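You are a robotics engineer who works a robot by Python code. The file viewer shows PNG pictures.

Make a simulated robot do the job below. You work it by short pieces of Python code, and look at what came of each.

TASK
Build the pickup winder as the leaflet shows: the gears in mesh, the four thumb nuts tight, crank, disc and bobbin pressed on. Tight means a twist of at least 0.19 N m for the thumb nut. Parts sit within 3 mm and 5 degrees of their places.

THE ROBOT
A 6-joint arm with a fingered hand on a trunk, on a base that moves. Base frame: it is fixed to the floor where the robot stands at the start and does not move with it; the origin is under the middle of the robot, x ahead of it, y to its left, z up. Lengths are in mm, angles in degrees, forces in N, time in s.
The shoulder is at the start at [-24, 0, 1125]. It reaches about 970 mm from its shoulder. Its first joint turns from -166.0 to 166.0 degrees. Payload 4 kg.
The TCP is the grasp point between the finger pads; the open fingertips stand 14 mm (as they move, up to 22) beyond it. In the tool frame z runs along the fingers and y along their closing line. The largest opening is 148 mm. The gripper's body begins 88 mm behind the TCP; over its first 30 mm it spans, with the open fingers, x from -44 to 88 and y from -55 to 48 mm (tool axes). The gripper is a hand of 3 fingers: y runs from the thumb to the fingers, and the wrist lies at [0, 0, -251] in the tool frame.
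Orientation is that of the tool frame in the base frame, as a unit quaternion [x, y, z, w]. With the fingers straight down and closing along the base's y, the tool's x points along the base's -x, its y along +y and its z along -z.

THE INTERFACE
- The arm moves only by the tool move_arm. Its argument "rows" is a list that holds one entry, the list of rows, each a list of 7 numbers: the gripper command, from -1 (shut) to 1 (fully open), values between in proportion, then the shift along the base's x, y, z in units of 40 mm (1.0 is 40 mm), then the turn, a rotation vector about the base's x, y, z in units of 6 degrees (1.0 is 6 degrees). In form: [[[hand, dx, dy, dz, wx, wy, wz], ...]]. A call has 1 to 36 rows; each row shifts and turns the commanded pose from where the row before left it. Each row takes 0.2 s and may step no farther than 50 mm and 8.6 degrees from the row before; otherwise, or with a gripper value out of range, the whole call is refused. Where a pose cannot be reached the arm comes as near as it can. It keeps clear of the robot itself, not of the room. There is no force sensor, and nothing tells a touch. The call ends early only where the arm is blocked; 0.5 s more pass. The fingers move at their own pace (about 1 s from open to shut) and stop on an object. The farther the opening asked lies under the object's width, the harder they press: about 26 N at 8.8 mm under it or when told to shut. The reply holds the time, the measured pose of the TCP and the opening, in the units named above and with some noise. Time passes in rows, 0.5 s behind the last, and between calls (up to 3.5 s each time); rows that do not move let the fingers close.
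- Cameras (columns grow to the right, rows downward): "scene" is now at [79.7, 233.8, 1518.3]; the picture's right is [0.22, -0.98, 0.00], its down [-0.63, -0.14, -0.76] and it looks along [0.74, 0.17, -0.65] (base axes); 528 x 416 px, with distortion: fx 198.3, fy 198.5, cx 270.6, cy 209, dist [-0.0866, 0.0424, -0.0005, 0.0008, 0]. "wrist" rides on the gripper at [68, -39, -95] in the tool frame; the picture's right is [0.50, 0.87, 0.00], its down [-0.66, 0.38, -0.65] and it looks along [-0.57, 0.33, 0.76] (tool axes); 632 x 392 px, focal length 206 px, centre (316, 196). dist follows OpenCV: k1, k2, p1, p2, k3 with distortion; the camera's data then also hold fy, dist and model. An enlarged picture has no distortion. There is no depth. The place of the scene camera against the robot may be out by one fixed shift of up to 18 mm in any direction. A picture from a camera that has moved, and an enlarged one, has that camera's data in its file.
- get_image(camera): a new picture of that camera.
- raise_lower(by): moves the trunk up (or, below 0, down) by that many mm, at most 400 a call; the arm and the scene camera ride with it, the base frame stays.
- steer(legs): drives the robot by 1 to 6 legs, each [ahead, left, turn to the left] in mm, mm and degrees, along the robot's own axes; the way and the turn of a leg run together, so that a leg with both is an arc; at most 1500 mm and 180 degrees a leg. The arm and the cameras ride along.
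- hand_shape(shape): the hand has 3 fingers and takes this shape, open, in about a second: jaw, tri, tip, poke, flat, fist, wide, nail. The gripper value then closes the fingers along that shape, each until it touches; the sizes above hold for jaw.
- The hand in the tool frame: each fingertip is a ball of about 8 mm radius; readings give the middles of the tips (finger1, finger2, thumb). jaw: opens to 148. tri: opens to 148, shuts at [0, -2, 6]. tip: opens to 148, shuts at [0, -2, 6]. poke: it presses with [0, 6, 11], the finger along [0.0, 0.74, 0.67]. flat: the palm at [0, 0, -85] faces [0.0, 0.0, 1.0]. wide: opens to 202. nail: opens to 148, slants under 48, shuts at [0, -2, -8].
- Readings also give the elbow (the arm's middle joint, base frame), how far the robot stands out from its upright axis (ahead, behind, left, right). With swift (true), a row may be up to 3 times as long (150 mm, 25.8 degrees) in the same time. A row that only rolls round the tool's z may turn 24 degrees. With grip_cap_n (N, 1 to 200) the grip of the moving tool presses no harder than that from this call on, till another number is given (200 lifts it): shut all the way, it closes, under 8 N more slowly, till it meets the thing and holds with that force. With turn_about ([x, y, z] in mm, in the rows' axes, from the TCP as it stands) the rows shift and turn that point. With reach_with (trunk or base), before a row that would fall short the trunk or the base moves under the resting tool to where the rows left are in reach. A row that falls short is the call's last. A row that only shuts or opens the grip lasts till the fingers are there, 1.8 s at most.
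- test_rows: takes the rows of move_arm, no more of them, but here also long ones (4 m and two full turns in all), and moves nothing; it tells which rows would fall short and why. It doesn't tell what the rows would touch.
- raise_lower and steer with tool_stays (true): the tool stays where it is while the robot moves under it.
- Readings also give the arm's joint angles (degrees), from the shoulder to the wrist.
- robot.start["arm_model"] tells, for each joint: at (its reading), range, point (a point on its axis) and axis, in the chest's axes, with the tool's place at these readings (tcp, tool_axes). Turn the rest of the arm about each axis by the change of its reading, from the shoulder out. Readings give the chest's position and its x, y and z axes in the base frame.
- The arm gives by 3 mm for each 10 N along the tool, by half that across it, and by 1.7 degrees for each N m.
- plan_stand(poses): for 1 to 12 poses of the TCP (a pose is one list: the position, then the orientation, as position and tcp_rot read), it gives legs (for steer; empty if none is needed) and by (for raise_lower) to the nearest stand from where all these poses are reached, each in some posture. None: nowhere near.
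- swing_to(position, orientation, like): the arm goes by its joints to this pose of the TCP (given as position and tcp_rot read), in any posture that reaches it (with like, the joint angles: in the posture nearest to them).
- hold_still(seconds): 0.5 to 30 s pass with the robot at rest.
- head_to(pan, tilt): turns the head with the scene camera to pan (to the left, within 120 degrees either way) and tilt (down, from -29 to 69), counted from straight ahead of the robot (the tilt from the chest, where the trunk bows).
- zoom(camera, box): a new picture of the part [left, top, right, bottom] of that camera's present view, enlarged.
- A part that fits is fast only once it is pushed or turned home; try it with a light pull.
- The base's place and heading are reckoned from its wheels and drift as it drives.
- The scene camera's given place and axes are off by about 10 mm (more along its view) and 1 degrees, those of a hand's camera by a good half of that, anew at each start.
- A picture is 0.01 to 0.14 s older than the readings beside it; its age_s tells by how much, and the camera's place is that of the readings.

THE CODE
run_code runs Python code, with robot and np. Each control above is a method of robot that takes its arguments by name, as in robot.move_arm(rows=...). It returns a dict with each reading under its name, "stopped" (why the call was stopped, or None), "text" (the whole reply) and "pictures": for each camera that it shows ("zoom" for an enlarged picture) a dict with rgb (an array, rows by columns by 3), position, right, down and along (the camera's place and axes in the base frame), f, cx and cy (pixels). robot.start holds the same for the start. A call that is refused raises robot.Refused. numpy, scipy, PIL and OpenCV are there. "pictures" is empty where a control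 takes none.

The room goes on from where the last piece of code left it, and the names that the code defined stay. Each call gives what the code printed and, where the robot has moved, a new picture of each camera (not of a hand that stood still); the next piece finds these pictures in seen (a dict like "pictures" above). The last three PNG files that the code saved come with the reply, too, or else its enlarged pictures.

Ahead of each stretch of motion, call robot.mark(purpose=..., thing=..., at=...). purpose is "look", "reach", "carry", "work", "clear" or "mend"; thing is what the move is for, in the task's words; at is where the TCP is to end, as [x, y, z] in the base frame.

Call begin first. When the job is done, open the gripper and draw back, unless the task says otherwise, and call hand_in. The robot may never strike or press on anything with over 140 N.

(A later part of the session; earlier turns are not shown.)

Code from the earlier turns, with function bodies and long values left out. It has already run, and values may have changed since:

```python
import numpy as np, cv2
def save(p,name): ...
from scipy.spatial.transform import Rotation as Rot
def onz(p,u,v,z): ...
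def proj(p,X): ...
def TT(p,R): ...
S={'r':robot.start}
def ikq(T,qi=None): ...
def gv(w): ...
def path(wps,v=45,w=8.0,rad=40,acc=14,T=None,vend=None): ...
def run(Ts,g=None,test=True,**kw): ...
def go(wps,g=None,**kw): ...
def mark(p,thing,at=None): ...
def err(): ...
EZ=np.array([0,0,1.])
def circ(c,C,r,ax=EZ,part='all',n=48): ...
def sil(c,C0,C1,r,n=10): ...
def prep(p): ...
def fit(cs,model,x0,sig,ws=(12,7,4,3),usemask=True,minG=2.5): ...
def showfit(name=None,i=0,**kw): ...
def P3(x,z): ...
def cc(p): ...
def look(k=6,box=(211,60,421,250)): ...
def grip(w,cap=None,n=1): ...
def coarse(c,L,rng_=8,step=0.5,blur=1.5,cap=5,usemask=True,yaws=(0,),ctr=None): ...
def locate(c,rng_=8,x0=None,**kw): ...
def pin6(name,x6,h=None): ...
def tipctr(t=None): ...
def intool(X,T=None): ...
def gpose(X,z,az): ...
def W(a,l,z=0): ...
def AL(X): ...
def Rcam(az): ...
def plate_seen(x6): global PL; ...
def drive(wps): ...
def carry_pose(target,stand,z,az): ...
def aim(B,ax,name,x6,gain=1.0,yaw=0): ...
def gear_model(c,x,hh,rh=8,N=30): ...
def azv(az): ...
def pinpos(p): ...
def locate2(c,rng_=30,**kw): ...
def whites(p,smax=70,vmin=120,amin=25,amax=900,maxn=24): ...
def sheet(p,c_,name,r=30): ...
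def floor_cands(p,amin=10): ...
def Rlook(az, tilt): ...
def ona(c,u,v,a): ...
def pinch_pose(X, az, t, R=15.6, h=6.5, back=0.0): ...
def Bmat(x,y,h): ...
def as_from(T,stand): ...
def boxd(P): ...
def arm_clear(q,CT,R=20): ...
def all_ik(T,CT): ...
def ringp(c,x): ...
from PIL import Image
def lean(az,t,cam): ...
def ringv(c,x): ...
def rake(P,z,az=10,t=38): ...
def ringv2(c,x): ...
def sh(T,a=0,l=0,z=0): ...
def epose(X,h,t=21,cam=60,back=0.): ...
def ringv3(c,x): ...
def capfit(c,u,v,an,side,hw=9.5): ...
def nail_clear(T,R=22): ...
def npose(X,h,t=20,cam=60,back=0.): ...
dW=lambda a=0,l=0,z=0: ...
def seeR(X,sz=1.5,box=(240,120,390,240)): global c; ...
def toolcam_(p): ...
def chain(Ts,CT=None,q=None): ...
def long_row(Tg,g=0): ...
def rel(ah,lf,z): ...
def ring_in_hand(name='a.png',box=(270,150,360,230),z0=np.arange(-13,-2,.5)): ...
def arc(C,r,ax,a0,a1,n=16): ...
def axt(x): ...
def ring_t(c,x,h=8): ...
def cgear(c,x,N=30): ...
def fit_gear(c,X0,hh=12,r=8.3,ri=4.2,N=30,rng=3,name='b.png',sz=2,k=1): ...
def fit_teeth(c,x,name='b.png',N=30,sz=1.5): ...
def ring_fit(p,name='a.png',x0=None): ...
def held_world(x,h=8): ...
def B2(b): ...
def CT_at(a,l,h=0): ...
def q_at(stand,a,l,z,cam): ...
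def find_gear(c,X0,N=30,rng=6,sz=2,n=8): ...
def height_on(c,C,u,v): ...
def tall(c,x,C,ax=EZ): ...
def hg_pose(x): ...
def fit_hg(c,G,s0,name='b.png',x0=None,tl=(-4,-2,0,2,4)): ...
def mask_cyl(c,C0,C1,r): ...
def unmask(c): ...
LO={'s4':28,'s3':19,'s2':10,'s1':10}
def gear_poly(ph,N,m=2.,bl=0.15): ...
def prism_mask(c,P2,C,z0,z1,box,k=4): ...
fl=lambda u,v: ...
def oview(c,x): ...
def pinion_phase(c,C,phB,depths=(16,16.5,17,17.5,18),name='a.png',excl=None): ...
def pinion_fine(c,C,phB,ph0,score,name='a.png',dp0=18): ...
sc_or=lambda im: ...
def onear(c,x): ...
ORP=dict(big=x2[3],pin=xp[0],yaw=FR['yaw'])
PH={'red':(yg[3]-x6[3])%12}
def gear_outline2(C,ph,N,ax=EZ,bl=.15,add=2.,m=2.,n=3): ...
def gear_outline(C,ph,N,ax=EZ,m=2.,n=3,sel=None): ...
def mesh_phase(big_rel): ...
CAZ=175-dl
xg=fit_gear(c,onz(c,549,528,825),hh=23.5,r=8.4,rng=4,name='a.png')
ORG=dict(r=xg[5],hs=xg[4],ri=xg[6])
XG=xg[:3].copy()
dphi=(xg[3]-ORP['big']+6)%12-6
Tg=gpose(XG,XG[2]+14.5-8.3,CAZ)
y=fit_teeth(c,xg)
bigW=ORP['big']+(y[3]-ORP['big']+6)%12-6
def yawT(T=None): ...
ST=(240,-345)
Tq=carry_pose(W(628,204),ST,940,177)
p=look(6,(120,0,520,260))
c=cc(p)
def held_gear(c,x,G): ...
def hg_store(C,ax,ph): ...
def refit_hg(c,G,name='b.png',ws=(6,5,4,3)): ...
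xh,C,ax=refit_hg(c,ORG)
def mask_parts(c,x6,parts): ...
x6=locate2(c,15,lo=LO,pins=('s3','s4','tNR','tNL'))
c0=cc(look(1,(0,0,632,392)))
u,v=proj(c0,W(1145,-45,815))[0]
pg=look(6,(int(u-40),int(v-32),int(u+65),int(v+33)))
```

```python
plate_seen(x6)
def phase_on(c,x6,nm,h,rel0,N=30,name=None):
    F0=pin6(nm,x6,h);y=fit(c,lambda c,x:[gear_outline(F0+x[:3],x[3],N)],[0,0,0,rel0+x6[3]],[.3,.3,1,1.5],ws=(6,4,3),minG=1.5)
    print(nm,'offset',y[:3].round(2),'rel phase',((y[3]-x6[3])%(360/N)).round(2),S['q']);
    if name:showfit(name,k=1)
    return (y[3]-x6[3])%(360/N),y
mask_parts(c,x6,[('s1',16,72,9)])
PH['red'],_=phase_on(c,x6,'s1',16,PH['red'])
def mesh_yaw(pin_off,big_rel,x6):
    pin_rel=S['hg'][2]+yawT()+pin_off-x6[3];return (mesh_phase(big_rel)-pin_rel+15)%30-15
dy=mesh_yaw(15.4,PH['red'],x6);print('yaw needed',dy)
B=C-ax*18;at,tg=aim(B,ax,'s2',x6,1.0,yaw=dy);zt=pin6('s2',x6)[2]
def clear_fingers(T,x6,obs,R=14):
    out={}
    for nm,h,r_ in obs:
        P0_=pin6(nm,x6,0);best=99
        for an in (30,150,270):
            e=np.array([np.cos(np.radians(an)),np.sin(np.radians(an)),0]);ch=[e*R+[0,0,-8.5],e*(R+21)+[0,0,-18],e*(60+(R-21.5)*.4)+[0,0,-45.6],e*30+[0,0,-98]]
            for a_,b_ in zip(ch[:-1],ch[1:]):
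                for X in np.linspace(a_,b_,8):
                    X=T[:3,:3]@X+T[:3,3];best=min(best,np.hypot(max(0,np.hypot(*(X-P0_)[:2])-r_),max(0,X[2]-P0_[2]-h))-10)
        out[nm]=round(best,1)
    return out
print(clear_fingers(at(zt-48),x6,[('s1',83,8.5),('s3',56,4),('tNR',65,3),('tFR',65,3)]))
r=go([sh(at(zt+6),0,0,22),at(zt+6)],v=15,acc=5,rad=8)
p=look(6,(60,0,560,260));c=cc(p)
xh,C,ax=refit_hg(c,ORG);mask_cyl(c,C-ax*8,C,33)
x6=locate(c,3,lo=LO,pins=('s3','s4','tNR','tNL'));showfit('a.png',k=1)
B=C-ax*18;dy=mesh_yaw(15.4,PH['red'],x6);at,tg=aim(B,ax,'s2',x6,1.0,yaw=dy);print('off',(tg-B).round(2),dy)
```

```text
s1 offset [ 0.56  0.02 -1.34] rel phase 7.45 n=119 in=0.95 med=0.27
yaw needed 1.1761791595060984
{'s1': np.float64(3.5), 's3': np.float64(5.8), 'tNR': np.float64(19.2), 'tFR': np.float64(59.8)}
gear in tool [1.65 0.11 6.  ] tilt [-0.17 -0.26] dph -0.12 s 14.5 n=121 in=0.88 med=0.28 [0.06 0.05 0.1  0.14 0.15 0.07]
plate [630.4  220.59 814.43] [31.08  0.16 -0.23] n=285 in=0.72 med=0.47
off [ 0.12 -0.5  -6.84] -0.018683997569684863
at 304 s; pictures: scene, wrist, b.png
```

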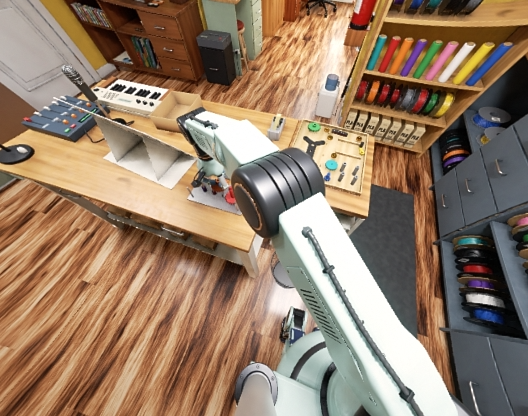

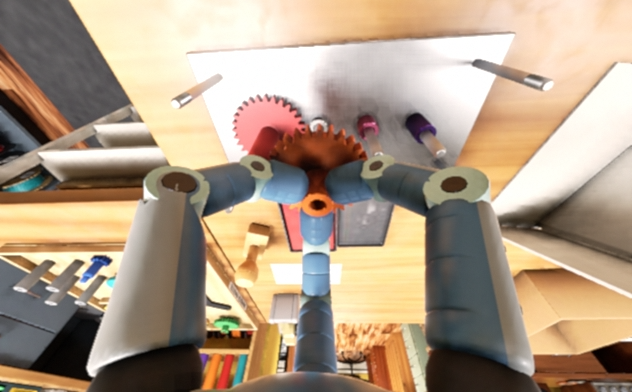

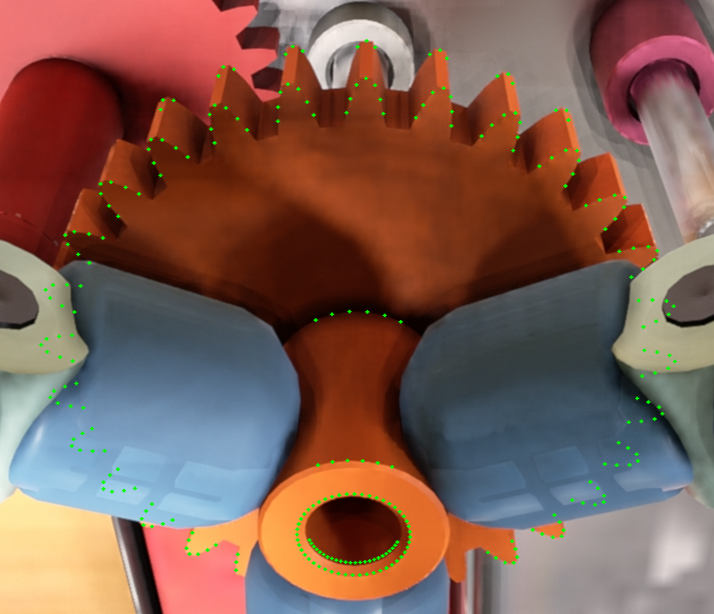

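```python
def green_view(name):
    c0=cc(look(1,(0,0,632,392)));u,v=proj(c0,W(1145,-45,815))[0]
    pg=look(6,(int(u-50),int(v-32),int(u+55),int(v+33)));Image.fromarray(pg['rgb'][::-1,::-1]).resize((1260,780),Image.BICUBIC).save(name);return cc(pg)
vg1=green_view('g1.png')
zt=pin6('s2',x6)[2]
def insert2(at,zt,zmesh,zend):
    Ts=path([at(zt+1.5)],v=5,vend=9);Ts+=path([at(zt-7)],v=4,T=Ts[-1],vend=9);Ts+=path([at(zmesh+2)],v=12,T=Ts[-1],vend=1);Ts+=path([at(zend)],v=3,T=Ts[-1]);return run(Ts)
r=insert2(at,zt,zt-40,zt-47.5);err()
p=look(6,(40,0,600,260));c=cc(p)
xh,C,ax=refit_hg(c,ORG);mask_cyl(c,C-ax*8,C,33)
x6=locate(c,4,lo=LO,pins=('s3','s4','tNR','tNL'));showfit('a.png',k=1)
print('pinion bottom over plate',(C-ax*18-pin6('s2',x6,0)).round(2))
vg2=green_view('g2.png')
```

```text
cam-cmd [-1.23  0.85 -1.57] [-0.14 -0.35  0.24] read-cmd [-2.   0.4 -0.2] w 13.1 q [-54.2  63.1  50.6  -8.8  61.5  -1.3] t 306.5
gear in tool [1.66 0.22 5.82] tilt [-0.52  0.1 ] dph 0.82 s 14.4 n=119 in=0.92 med=0.21 [0.05 0.05 0.09 0.12 0.15 0.08]
plate [629.9  220.72 814.51] [31.08  0.19 -0.21] n=164 in=0.73 med=0.37
pinion bottom over plate [ 0.49 -0.14  8.61]
at 307 s; pictures: scene, wrist, g1.png, b.png, g2.png
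```

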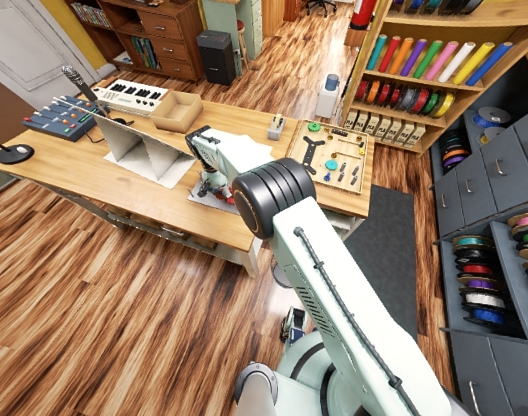

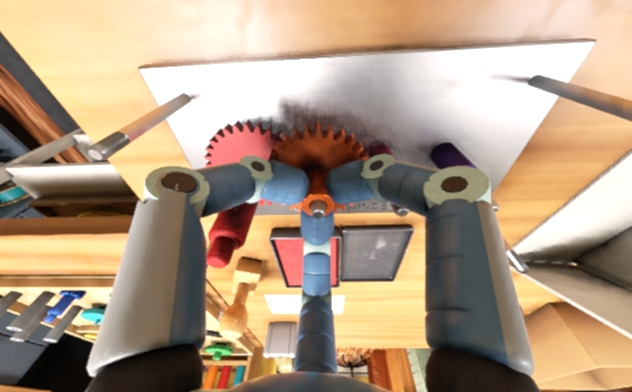

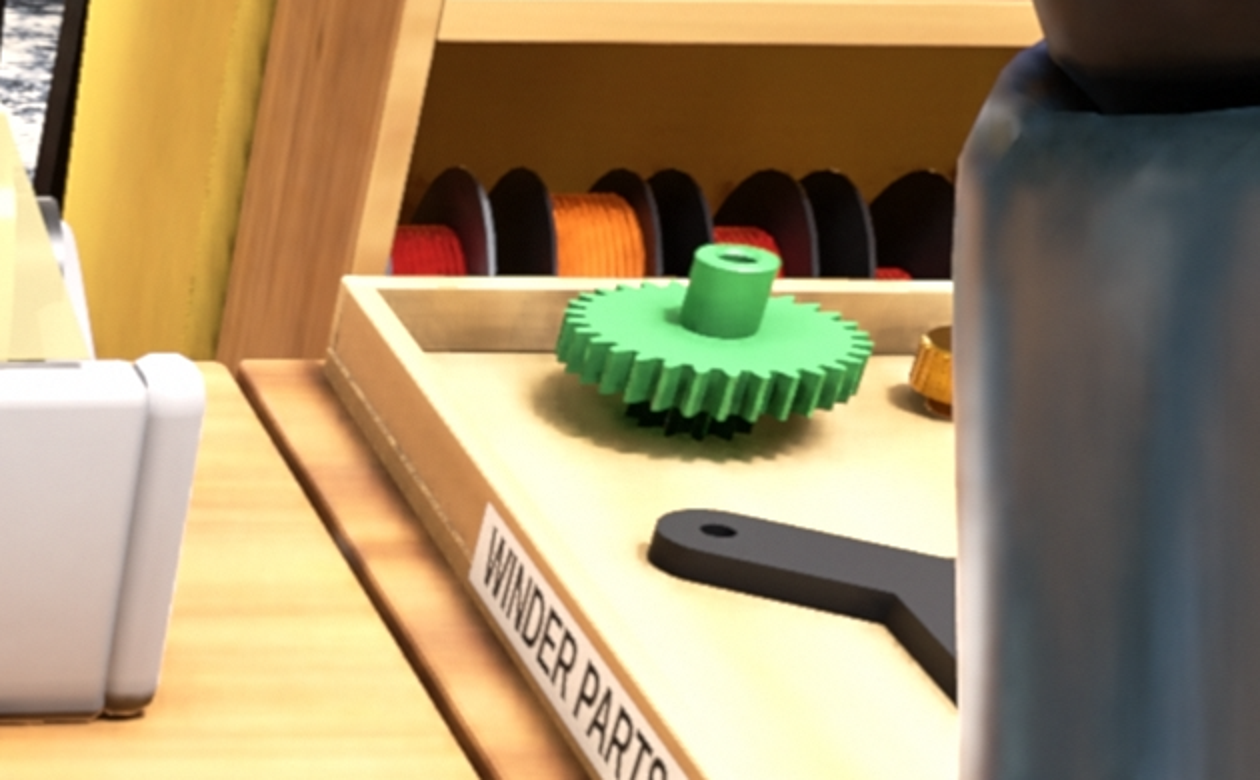

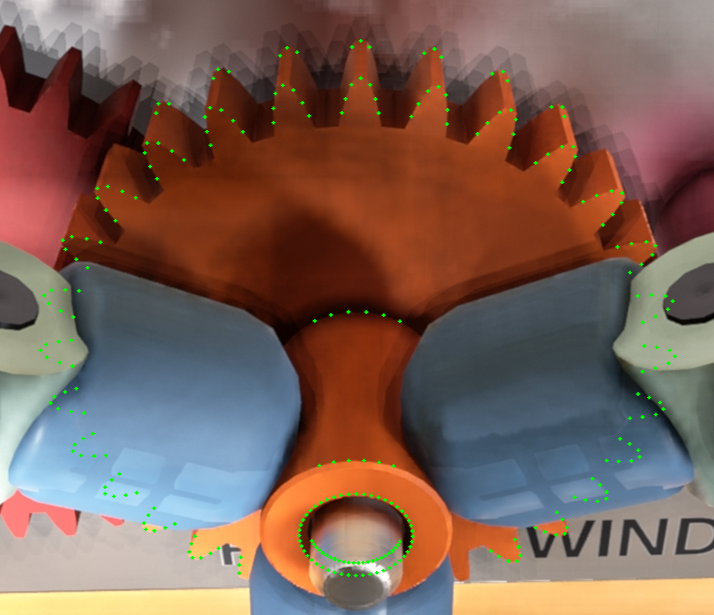

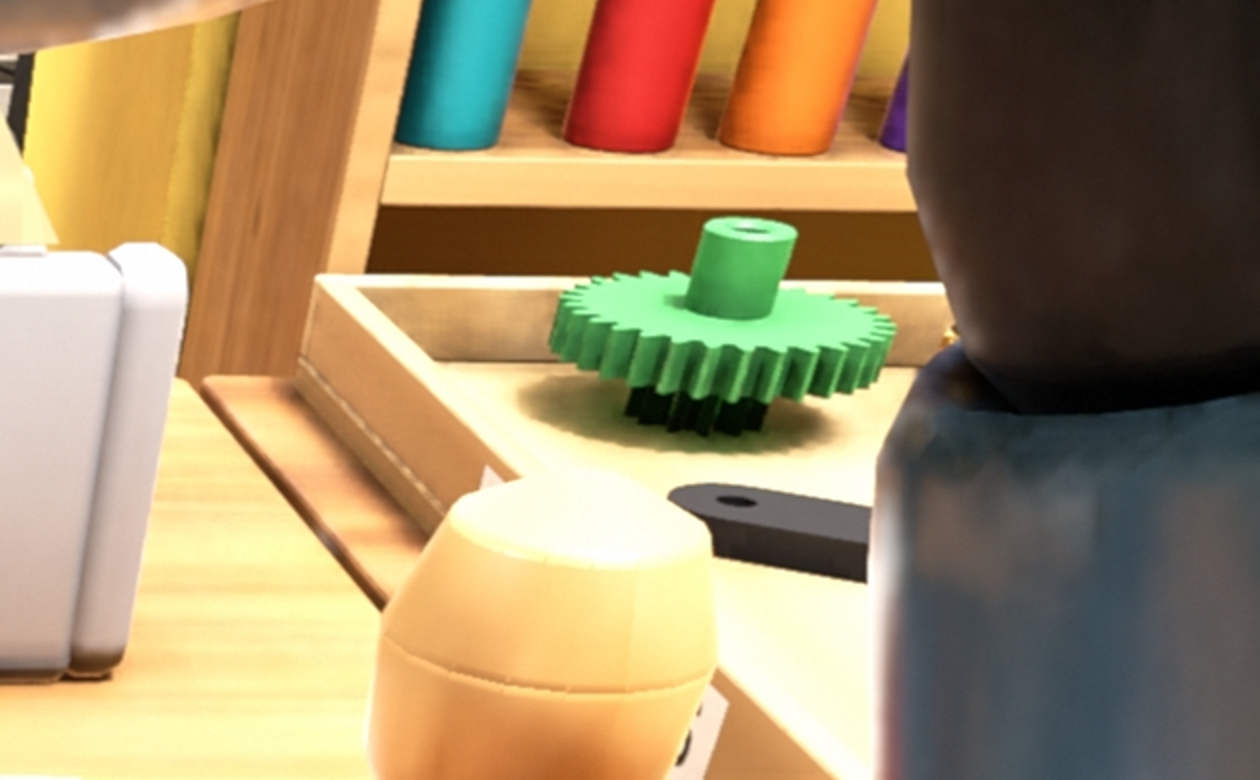

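```python
sc_gr=lambda im:(np.clip((75-im[...,0])/60,0,1),im[...,0]>250)
GR=[]
for cv_,(u,v),nm in ((vg1,(722,327),'a.png'),(vg2,(730,311),'b.png')):
    prep(cv_);cv_['fm']=np.zeros_like(cv_['fm']);H_,W_=cv_['rgb'].shape[:2]
    X0=onz(cv_,W_-1-u/2,H_-1-v/2,826.5)
    def gview(c,x,K=None):
        C=np.array(x[:3]);P_,T_=gear_outline(C,x[3],30);K=slice(None) if K is None else K
        return [(P_[K],T_[K]),sil(c,C+EZ*2,C+EZ*11,8.35,10),circ(c,C+EZ*13,8.1,EZ,(110,250)),circ(c,C,8.35,EZ,(-60,60))]
    best=None
    for ph in np.arange(0,12,1.):
        s,d,_=coarse(cv_,gview(cv_,np.r_[X0,ph]),8,.5,usemask=False,blur=.8)
        if best is None or s>best[0]:best=(s,d,ph)
    X0=X0+best[1];P_,_=gear_outline(X0,best[2],30);d=cv_['position']-X0;d[2]=0;d/=np.linalg.norm(d);K_=((P_-X0)@d>0)|(np.abs(np.cross(P_-X0,d)[:,2])>12)
    xo=fit(cv_,lambda c,x:gview(c,x,K_),np.r_[X0,best[2]],[5,5,1,2],ws=(3,2.5,2),usemask=False,minG=1.5);print(AL(xo[:3]),xo[3],S['q'],S['sd'].round(2))
    res=[]
    for ph0 in np.arange(0,30,6.):
        import io,contextlib
        with contextlib.redirect_stdout(io.StringIO()) as f_: xp=pinion_fine(cv_,xo[:3],xo[3],ph0,sc_gr,nm)
        res.append((float(f_.getvalue().split()[-1]),xp))
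    res.sort(key=lambda t:t[0]);xp=pinion_fine(cv_,xo[:3],xo[3],res[0][1][0],sc_gr,nm);print('diff',(xp[0]-xo[3])%30);GR.append((xo[3],xp[0]))
```

```text
[1142.723  -54.132  827.748] 5.608713656859416 n=252 in=0.93 med=0.37 [2.07 0.25 0.54 0.18]
ph,lat,depth [-3.97  0.57 18.5 ] 0.0340755470097065
diff 20.421562137657382
[1141.029  -53.58   827.837] 5.619473276343155 n=252 in=0.88 med=0.41 [2.2  0.28 0.39 0.2 ]
ph,lat,depth [20.69  0.01 17.94] 0.011721573770046234
diff 15.067857649813686
at 307 s; pictures: a.png, b.png
```

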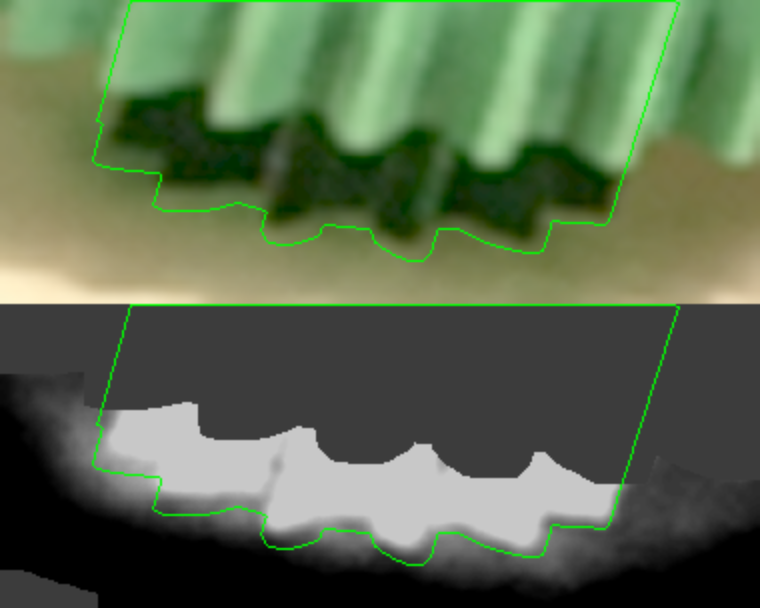

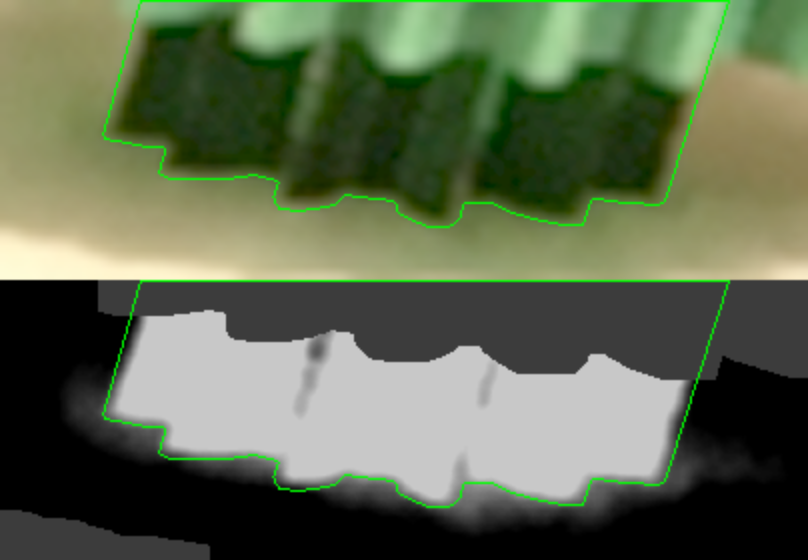

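```python
GRP=dict(big=5.61,yaw=x6[3],off=15.2)
Tq=S['cmd'].copy();mark('clear','orange gear',sh(Tq,0,0,70)[:3,3])
r=run([Tq,Tq],[gv(19),gv(26)])
r=go([sh(Tq,0,0,50),TT(P3(Tq[:3,3],915),Rcam(176))],v=22,rad=5)
p=look(6,(100,0,540,260));c=cc(p)
x6=locate(c,4,lo=LO,pins=('s3','s4','tNR','tNL'))
mask_parts(c,x6,[('s1',16,83,9),('s2',26,56,9)])
PH['orange'],y=phase_on(c,x6,'s2',26,(S['hg'][2]+yawT(Tq)-x6[3])%12,name='a.png')
mask_parts(c,x6,[('s2',18,26,33)]);PH['red'],y=phase_on(c,x6,'s1',16,PH['red'])
need=mesh_phase(PH['orange']);dl=(need-(GRP['big']+GRP['off']-GRP['yaw']))%30;CAZ=173-(dl if dl<15 else dl-30);print(need,dl,CAZ)
```

```text
plate [631.28 220.72 814.49] [31.37  0.22 -0.32] n=296 in=0.78 med=0.43
s2 offset [ 0.09  0.11 -0.78] rel phase 9.14 n=208 in=0.99 med=0.20
s1 offset [ 0.54  0.01 -1.22] rel phase 7.46 n=106 in=0.90 med=0.28
7.151738792904041 17.421622307549942 185.57837769245006
at 309 s; pictures: scene, wrist, a.png
```

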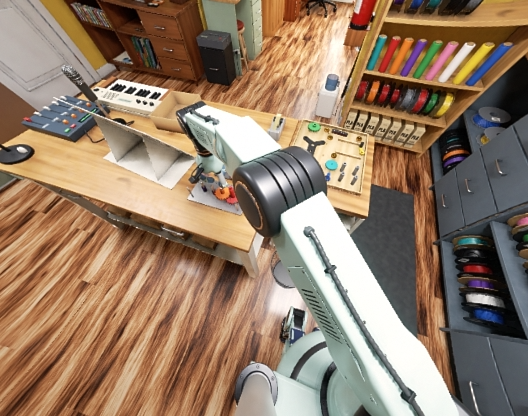

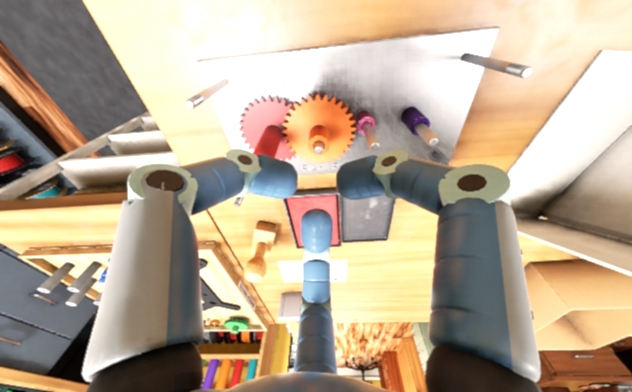

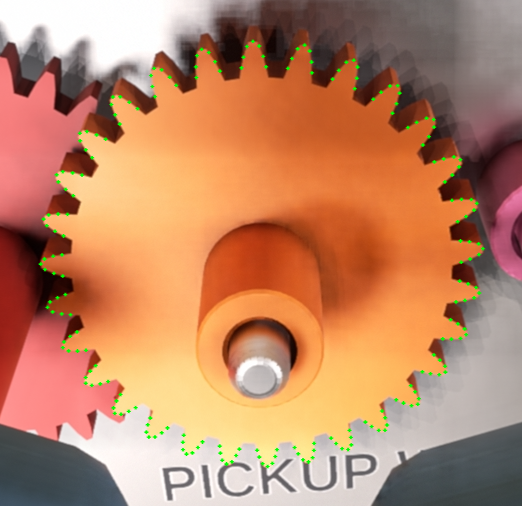

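```python
plate_seen(x6);GRP['rel']=GRP['big']-GRP['yaw']
ST=(868,-660)
Tq=carry_pose(W(1143,-54),ST,912,CAZ);print(ikq(Tq)[0].round(0))
mark('reach','green gear',W(1143,-54,826))
r=go([Tq],g=gv(30),v=45)
r=drive([(490,-635),ST])
p=look(6,(220,30,420,200));c=cc(p);save(p,'a.png')
```

```text
[-66.  58.  53.  -8.  66.   2.]
base [ 869.6 -657.5] -0.9 tcp [1136.1  -47.9  912. ] t 316.2
at 316 s; pictures: scene, wrist, a.png
```

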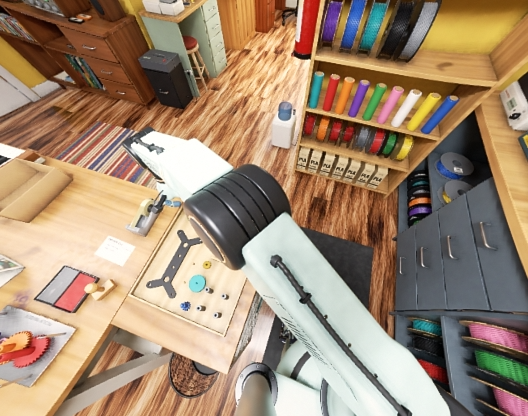

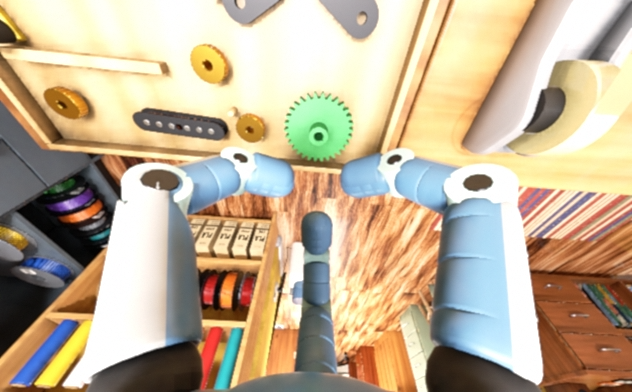

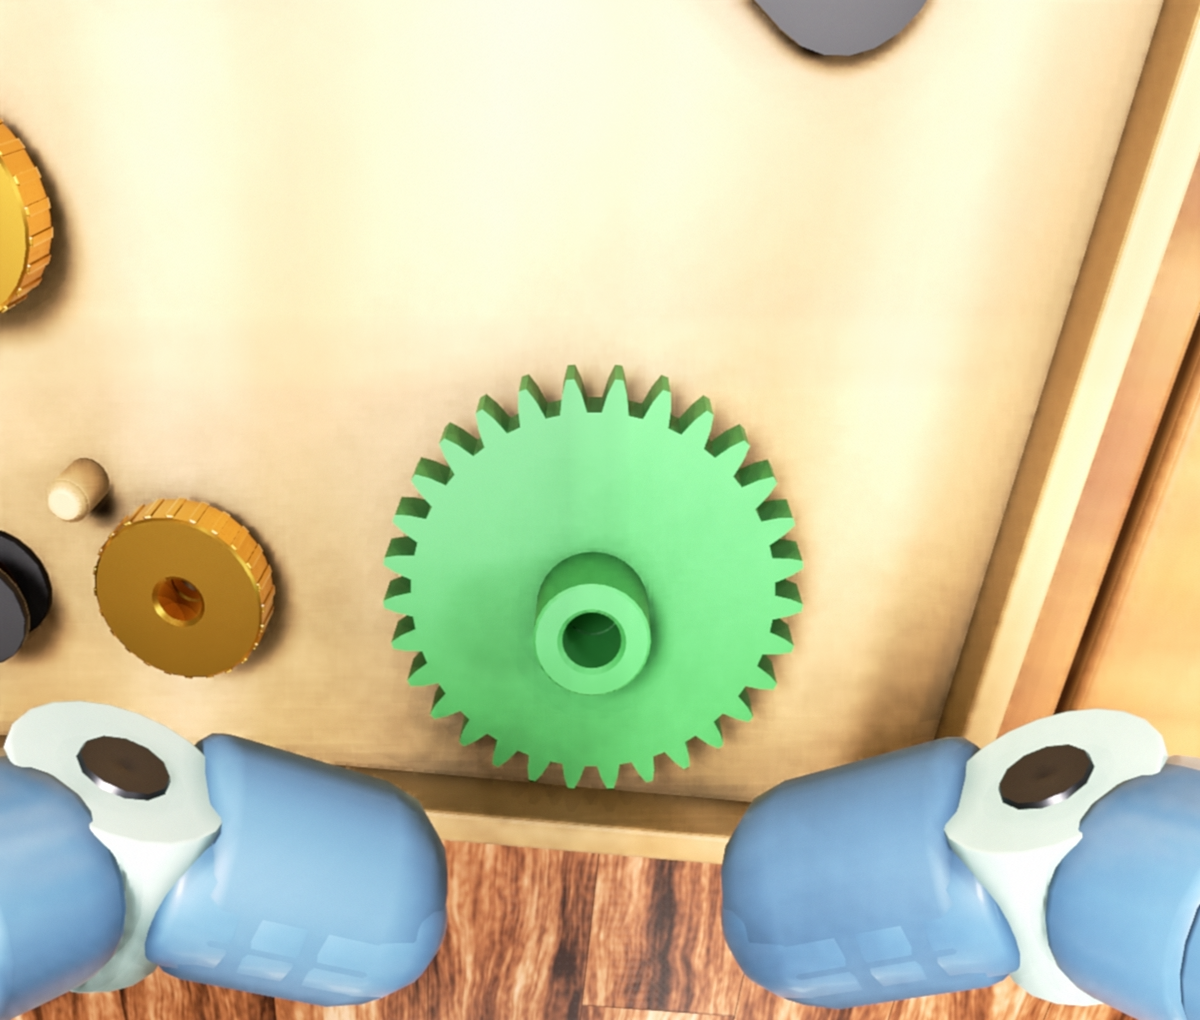

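```python
xg=fit_gear(c,onz(c,593,598,826),hh=13,r=8.35,rng=4,name='a.png');print('big phase now',xg[3]%12,'before',GRP['big'])
GRN=dict(r=xg[5],hs=xg[4],ri=xg[6]);XG=xg[:3].copy()
dphi=(xg[3]-GRP['big']+6)%12-6;assert abs(dphi)<3.5
Tg=gpose(XG,XG[2]+7.6-8.3,CAZ)
r=go([sh(Tg,0,0,24),Tg],g=gv(30),v=20,rad=12)
p=look(6,(220,90,410,260));c=cc(p);y=fit_teeth(c,xg);print('off',intool(y[:3]+EZ*7.6).round(1))
assert np.linalg.norm(intool(y[:3]+EZ*7.6)-[0,0,-8.3])<2.5
bigW=GRP['big']+(y[3]-GRP['big']+6)%12-6
r=grip(None,7)
hg_store(y[:3],EZ,bigW)
mark('carry','green gear')
r=go([sh(S['cmd'],0,0,25)],v=10,acc=4)
p=look(6,(220,90,410,260));c=cc(p);xh,C,ax=refit_hg(c,GRN,ws=(10,8,6,4,3))
```

```text
gear [1137.49  -46.79  826.91] [ 6.36 12.89  8.29  4.18] n=346 in=0.97 med=0.30
big phase now 6.3561472944165756 before 5.61
gear [1136.91  -47.1   826.44] 6.23 n=107 in=0.74 med=0.52 [0.07 0.06 0.14 0.04]
off [ 0.7  0.3 -7.8]
w 12.5 [[12.0, 6.9, -7.9], [-11.9, 6.4, -7.8], [0.1, -13.8, -7.6]] t 319.1
gear in tool [ 1.03 -0.3  -1.13] tilt [-0.42 -0.62] dph 0.16 s 6.6 n=144 in=0.85 med=0.37 [0.05 0.04 0.08 0.1  0.11 0.05]
at 320 s; pictures: scene, wrist, a.png, b.png
```

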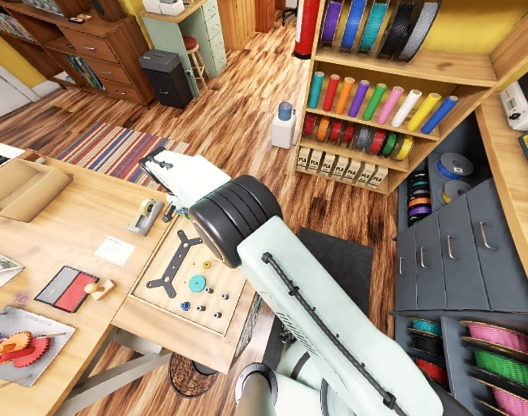

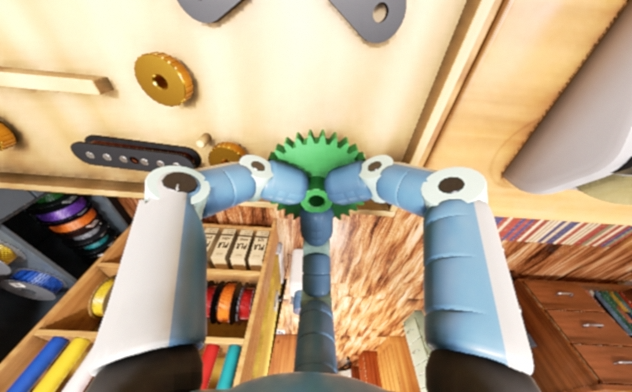

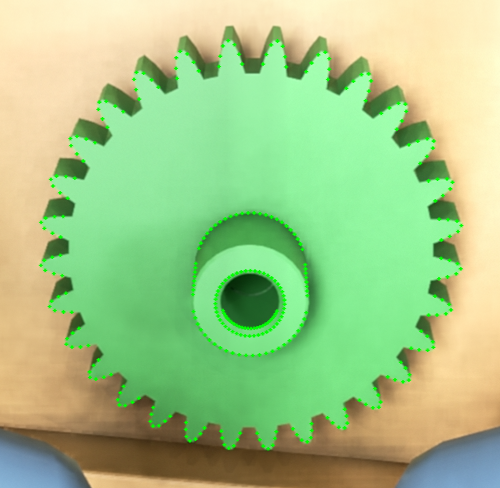

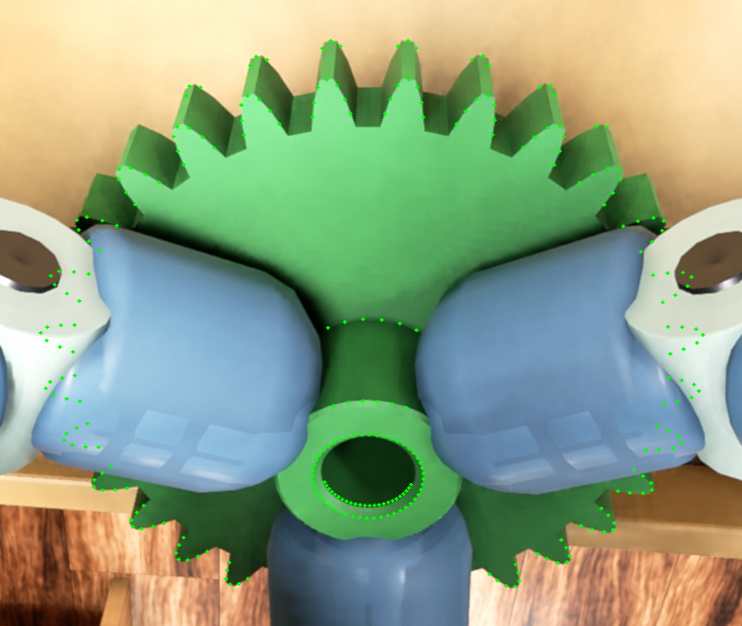

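```python
ST=(198,-262)
Tq=carry_pose(W(631,242),ST,930,173);print(ikq(Tq)[0].round(0))
mark('carry','green gear',W(631,242,849))
r=go([sh(S['cmd'],8,-5,40),Tq],v=25,acc=6,rad=40)
r=drive([(452,-640),ST])
p=look(6,(100,0,540,260));c=cc(p)
xh,C,ax=refit_hg(c,GRN);mask_cyl(c,C-ax*8,C,33)
x6=locate2(c,20,lo=LO,pins=('s4','tNR','tNL'));showfit('a.png',k=1)
```

```text
[-49.  56.  49.  -6.  70.  -3.]
base [ 195.9 -263.8] -0.5 tcp [631.1 243.6 930. ] t 329.5
gear in tool [ 2.32 -1.11 -3.45] tilt [-1.02 -0.26] dph 0.71 s 5.3 n=100 in=0.62 med=0.56 [0.14 0.1  0.24 0.37 0.34 0.28]
plate [617.39 223.62 814.7 ] [32.23  0.17 -0.38] n=269 in=0.75 med=0.45
at 329 s; pictures: scene, wrist, b.png, a.png
```

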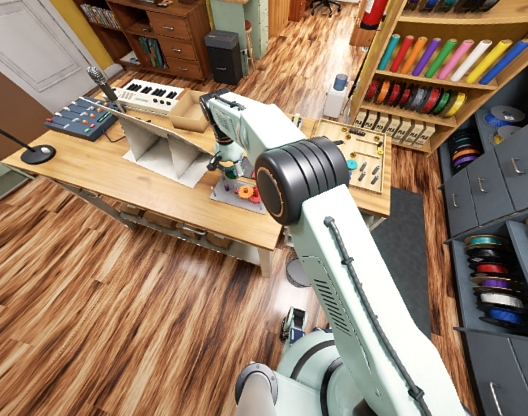

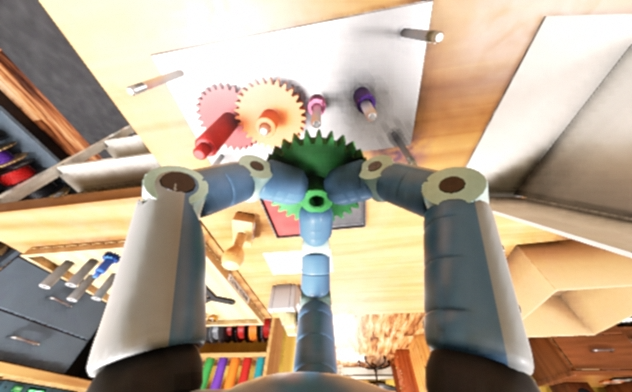

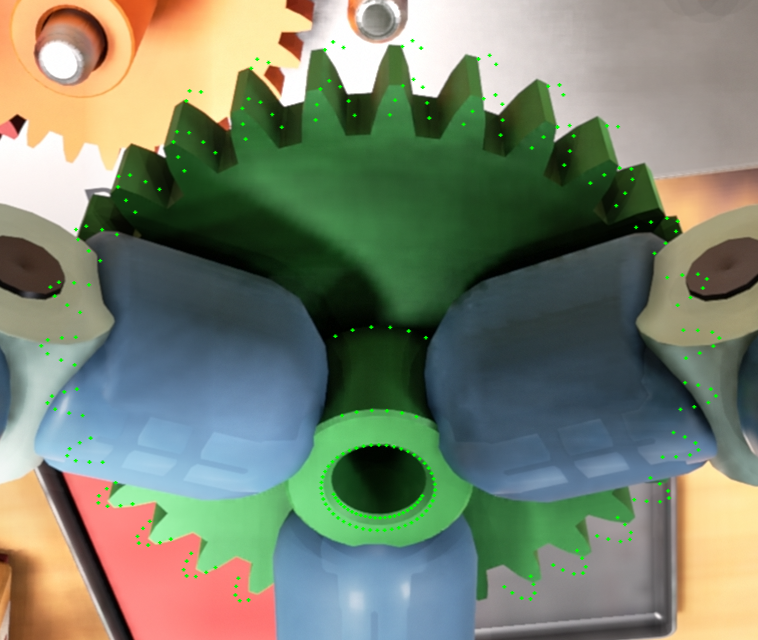

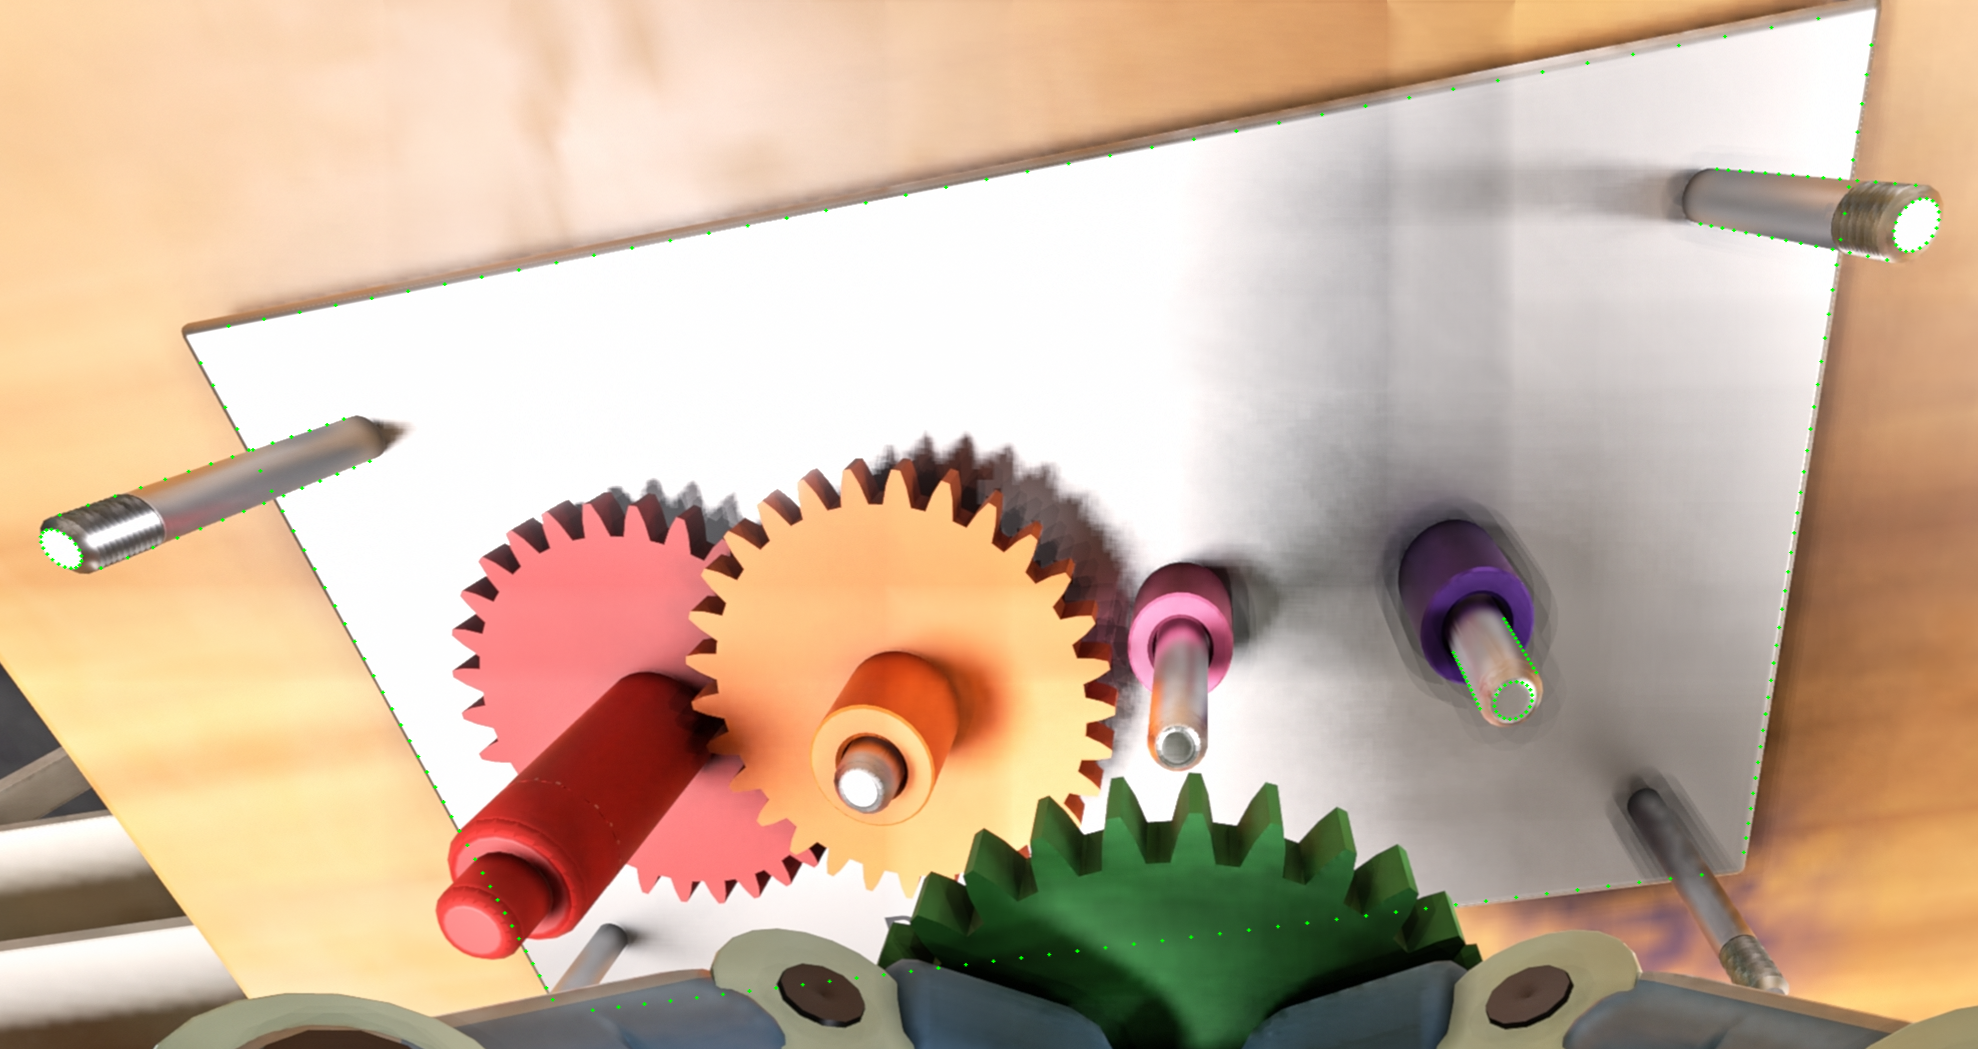

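```python
def refit_hg(c,G,name='b.png',ws=(6,5,4,3),search=5):
    Ct,axt_,pht=S['hg'];C=(S['cmd']@np.r_[Ct,1])[:3];ax=S['cmd'][:3,:3]@axt_;o=(S['cmd']@np.r_[tipctr()[0],1])[:3];S['ztips']=o[2]
    s=(o[2]-C[2])/ax[2];P_=C+ax*s;x0=np.r_[P_[:2],s,np.degrees(ax[:2]/ax[2]),pht+yawT(),G.get('ht',0),G.get('rtop',3.5)];best=None
    for dp in np.arange(-search,search+.1,.5):
        x=x0.copy();x[5]+=dp;s_,d,_=coarse(c,held_gear(c,x,G)[:1],1.5,.3,blur=1.5)
        if best is None or s_>best[0]:x[:2]+=d[:2];best=(s_,x)
    x=fit(c,lambda c,x:held_gear(c,x,G),best[1],[.7,.7,1.5,3,3,3,.3,.2],ws=ws,minG=0.9)
    C,ax=hg_pose(x);print('gear in tool',intool(C).round(2),'tilt',x[3:5].round(2),'dph',(x[5]-x0[5]).round(2),'s',x[2].round(1),S['q'],S['sd'][:6].round(2));showfit(name,k=1);hg_store(C,ax,x[5]);return x,C,ax
S['hg']=(np.array([1.03,-.3,-1.13]),np.array([0,0,-1.]),S['hg'][2]-0.71)
unmask(c);xh,C,ax=refit_hg(c,GRN);print(S['r']['fingertips'])
plate_seen(x6);mask_cyl(c,C-ax*8,C,33);mask_parts(c,x6,[('s1',16,83,9),('s2',26,56,9)])
PH['orange'],y=phase_on(c,x6,'s2',26,PH['orange'])
dy=mesh_yaw(15.2,PH['orange'],x6);print('yaw needed',dy)
B=C-ax*18;at,tg=aim(B,ax,'s3',x6,1.0,yaw=dy);zt=pin6('s3',x6)[2]
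OBS3=[('s1',83,8.5),('s2',49,8.4),('s2',56,4),('s4',56,4),('tNL',65,3),('tFL',65,3)]
print(clear_fingers(at(zt-38),x6,OBS3[:2]),clear_fingers(at(zt-38),x6,OBS3[2:]))
```

```text
gear in tool [ 1.2  -0.56 -1.2 ] tilt [0.22 0.85] dph 3.1 s 7.6 n=139 in=0.83 med=0.38 [0.06 0.04 0.1  0.1  0.13 0.05]
[[11.9, 7.0, -9.2], [-11.9, 6.4, -7.8], [0.5, -14.9, -9.3]]
s2 offset [ 0.16 -0.15 -0.89] rel phase 9.18 n=152 in=0.97 med=0.23
yaw needed -3.370994216944325
{'s1': np.float64(36.7), 's2': np.float64(8.7)} {'s2': np.float64(13.0), 's4': np.float64(-0.1), 'tNL': np.float64(24.4), 'tFL': np.float64(53.2)}
at 329 s; pictures: b.png
```

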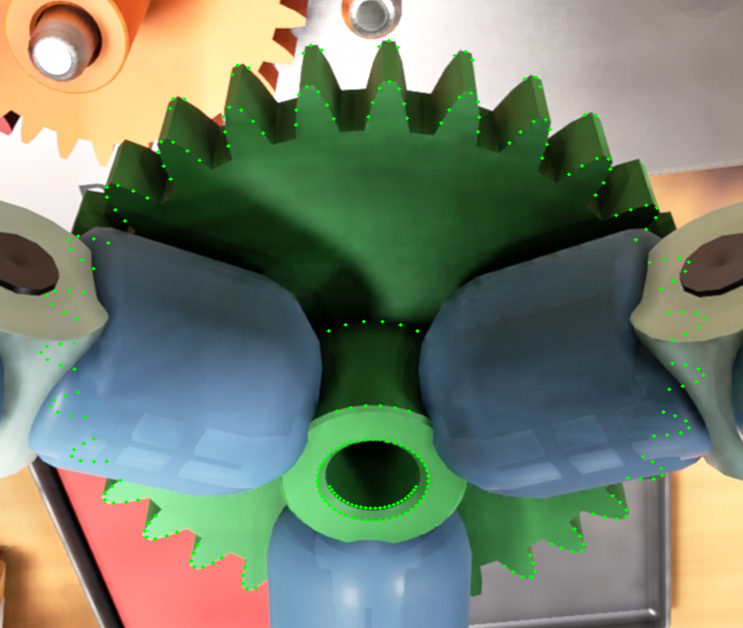

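```python
r=go([sh(at(zt+6),0,0,16),at(zt+6)],v=15,acc=5,rad=8)
p=look(6,(40,0,560,260));c=cc(p)
xh,C,ax=refit_hg(c,GRN);mask_cyl(c,C-ax*8,C,33)
x6=locate(c,3,lo=LO,pins=('s4','tNR','tNL'));showfit('a.png',k=1)
B=C-ax*18;dy=mesh_yaw(15.2,PH['orange'],x6);at,tg=aim(B,ax,'s3',x6,1.0,yaw=dy+.3);print('off',(tg-B).round(2),dy)
zt=pin6('s3',x6)[2]
def turn_about(T,P_,deg):
    R_=Rot.from_euler('z',deg,degrees=True).as_matrix();return TT(P_+R_@(T[:3,3]-P_),R_@T[:3,:3])
for dz,yw in ((28,0),(30,0),(32.5,0),(35,2.5),(37.5,5)):print(dz,clear_fingers(turn_about(at(zt-dz),tg,yw),x6,[OBS3[1],OBS3[3]]))
```

```text
gear in tool [ 1.18 -0.57 -1.19] tilt [-0.19 -0.36] dph -0.06 s 7.6 n=137 in=0.83 med=0.32 [0.06 0.03 0.1  0.11 0.14 0.06]
plate [630.53 221.18 814.58] [32.24  0.22 -0.25] n=235 in=0.79 med=0.41
off [-0.02  0.03 -6.09] 0.07953803508382862
28 {'s2': np.float64(10.9), 's4': np.float64(2.6)}
30 {'s2': np.float64(10.1), 's4': np.float64(1.6)}
32.5 {'s2': np.float64(9.3), 's4': np.float64(0.8)}
35 {'s2': np.float64(7.4), 's4': np.float64(1.9)}
37.5 {'s2': np.float64(5.6), 's4': np.float64(2.9)}
at 331 s; pictures: scene, wrist, b.png
```

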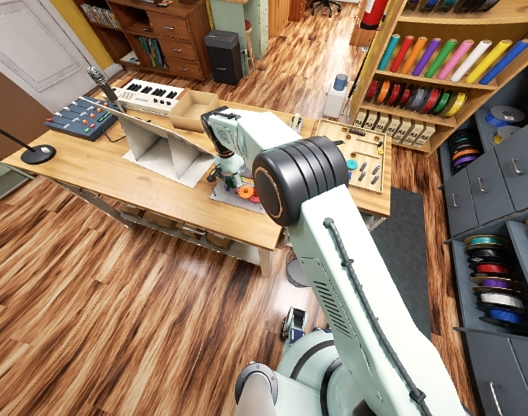

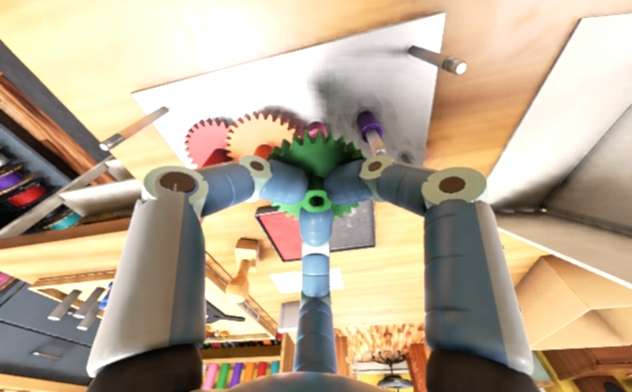

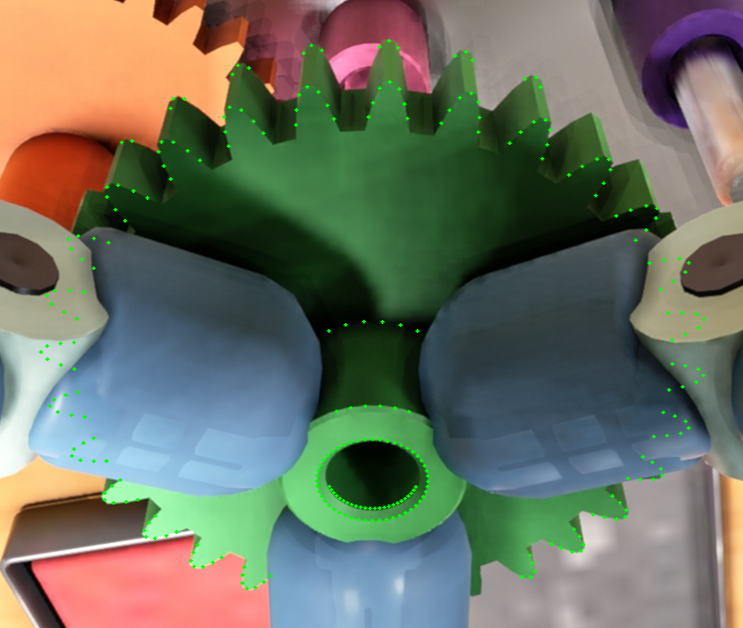

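```python
Ts=path([at(zt+1.5)],v=5,vend=9);Ts+=path([at(zt-7)],v=4,T=Ts[-1],vend=9);Ts+=path([at(zt-28)],v=11,T=Ts[-1],vend=1)
Ts+=[at(zt-30.5),at(zt-33),turn_about(at(zt-35.3),tg,2.2),turn_about(at(zt-37.4),tg,5)]
r=run(Ts);err()
p=look(6,(0,0,600,260));c=cc(p)
xh,C,ax=refit_hg(c,GRN);mask_cyl(c,C-ax*8,C,33)
x6=locate(c,4,lo=LO,pins=('tNR','tNL'));showfit('a.png',k=1)
print('pinion bottom over plate',(C-ax*18-pin6('s3',x6,0)).round(2))
```

```text
cam-cmd [-0.94 -1.25 -1.7 ] [-0.36 -0.33 -0.16] read-cmd [-0.6 -0.4  0.2] w 13.5 q [-49.6  59.7  56.2  -7.7  58.3  -2.5] t 333.4
gear in tool [ 0.96 -0.53 -1.28] tilt [ 0.04 -1.1 ] dph 0.08 s 7.3 n=131 in=0.88 med=0.29 [0.05 0.03 0.09 0.11 0.13 0.06]
plate [630.25 220.92 813.9 ] [32.31  0.24 -0.24] n=171 in=0.80 med=0.35
pinion bottom over plate [ 0.22  0.31 19.35]
at 333 s; pictures: scene, wrist, b.png
```

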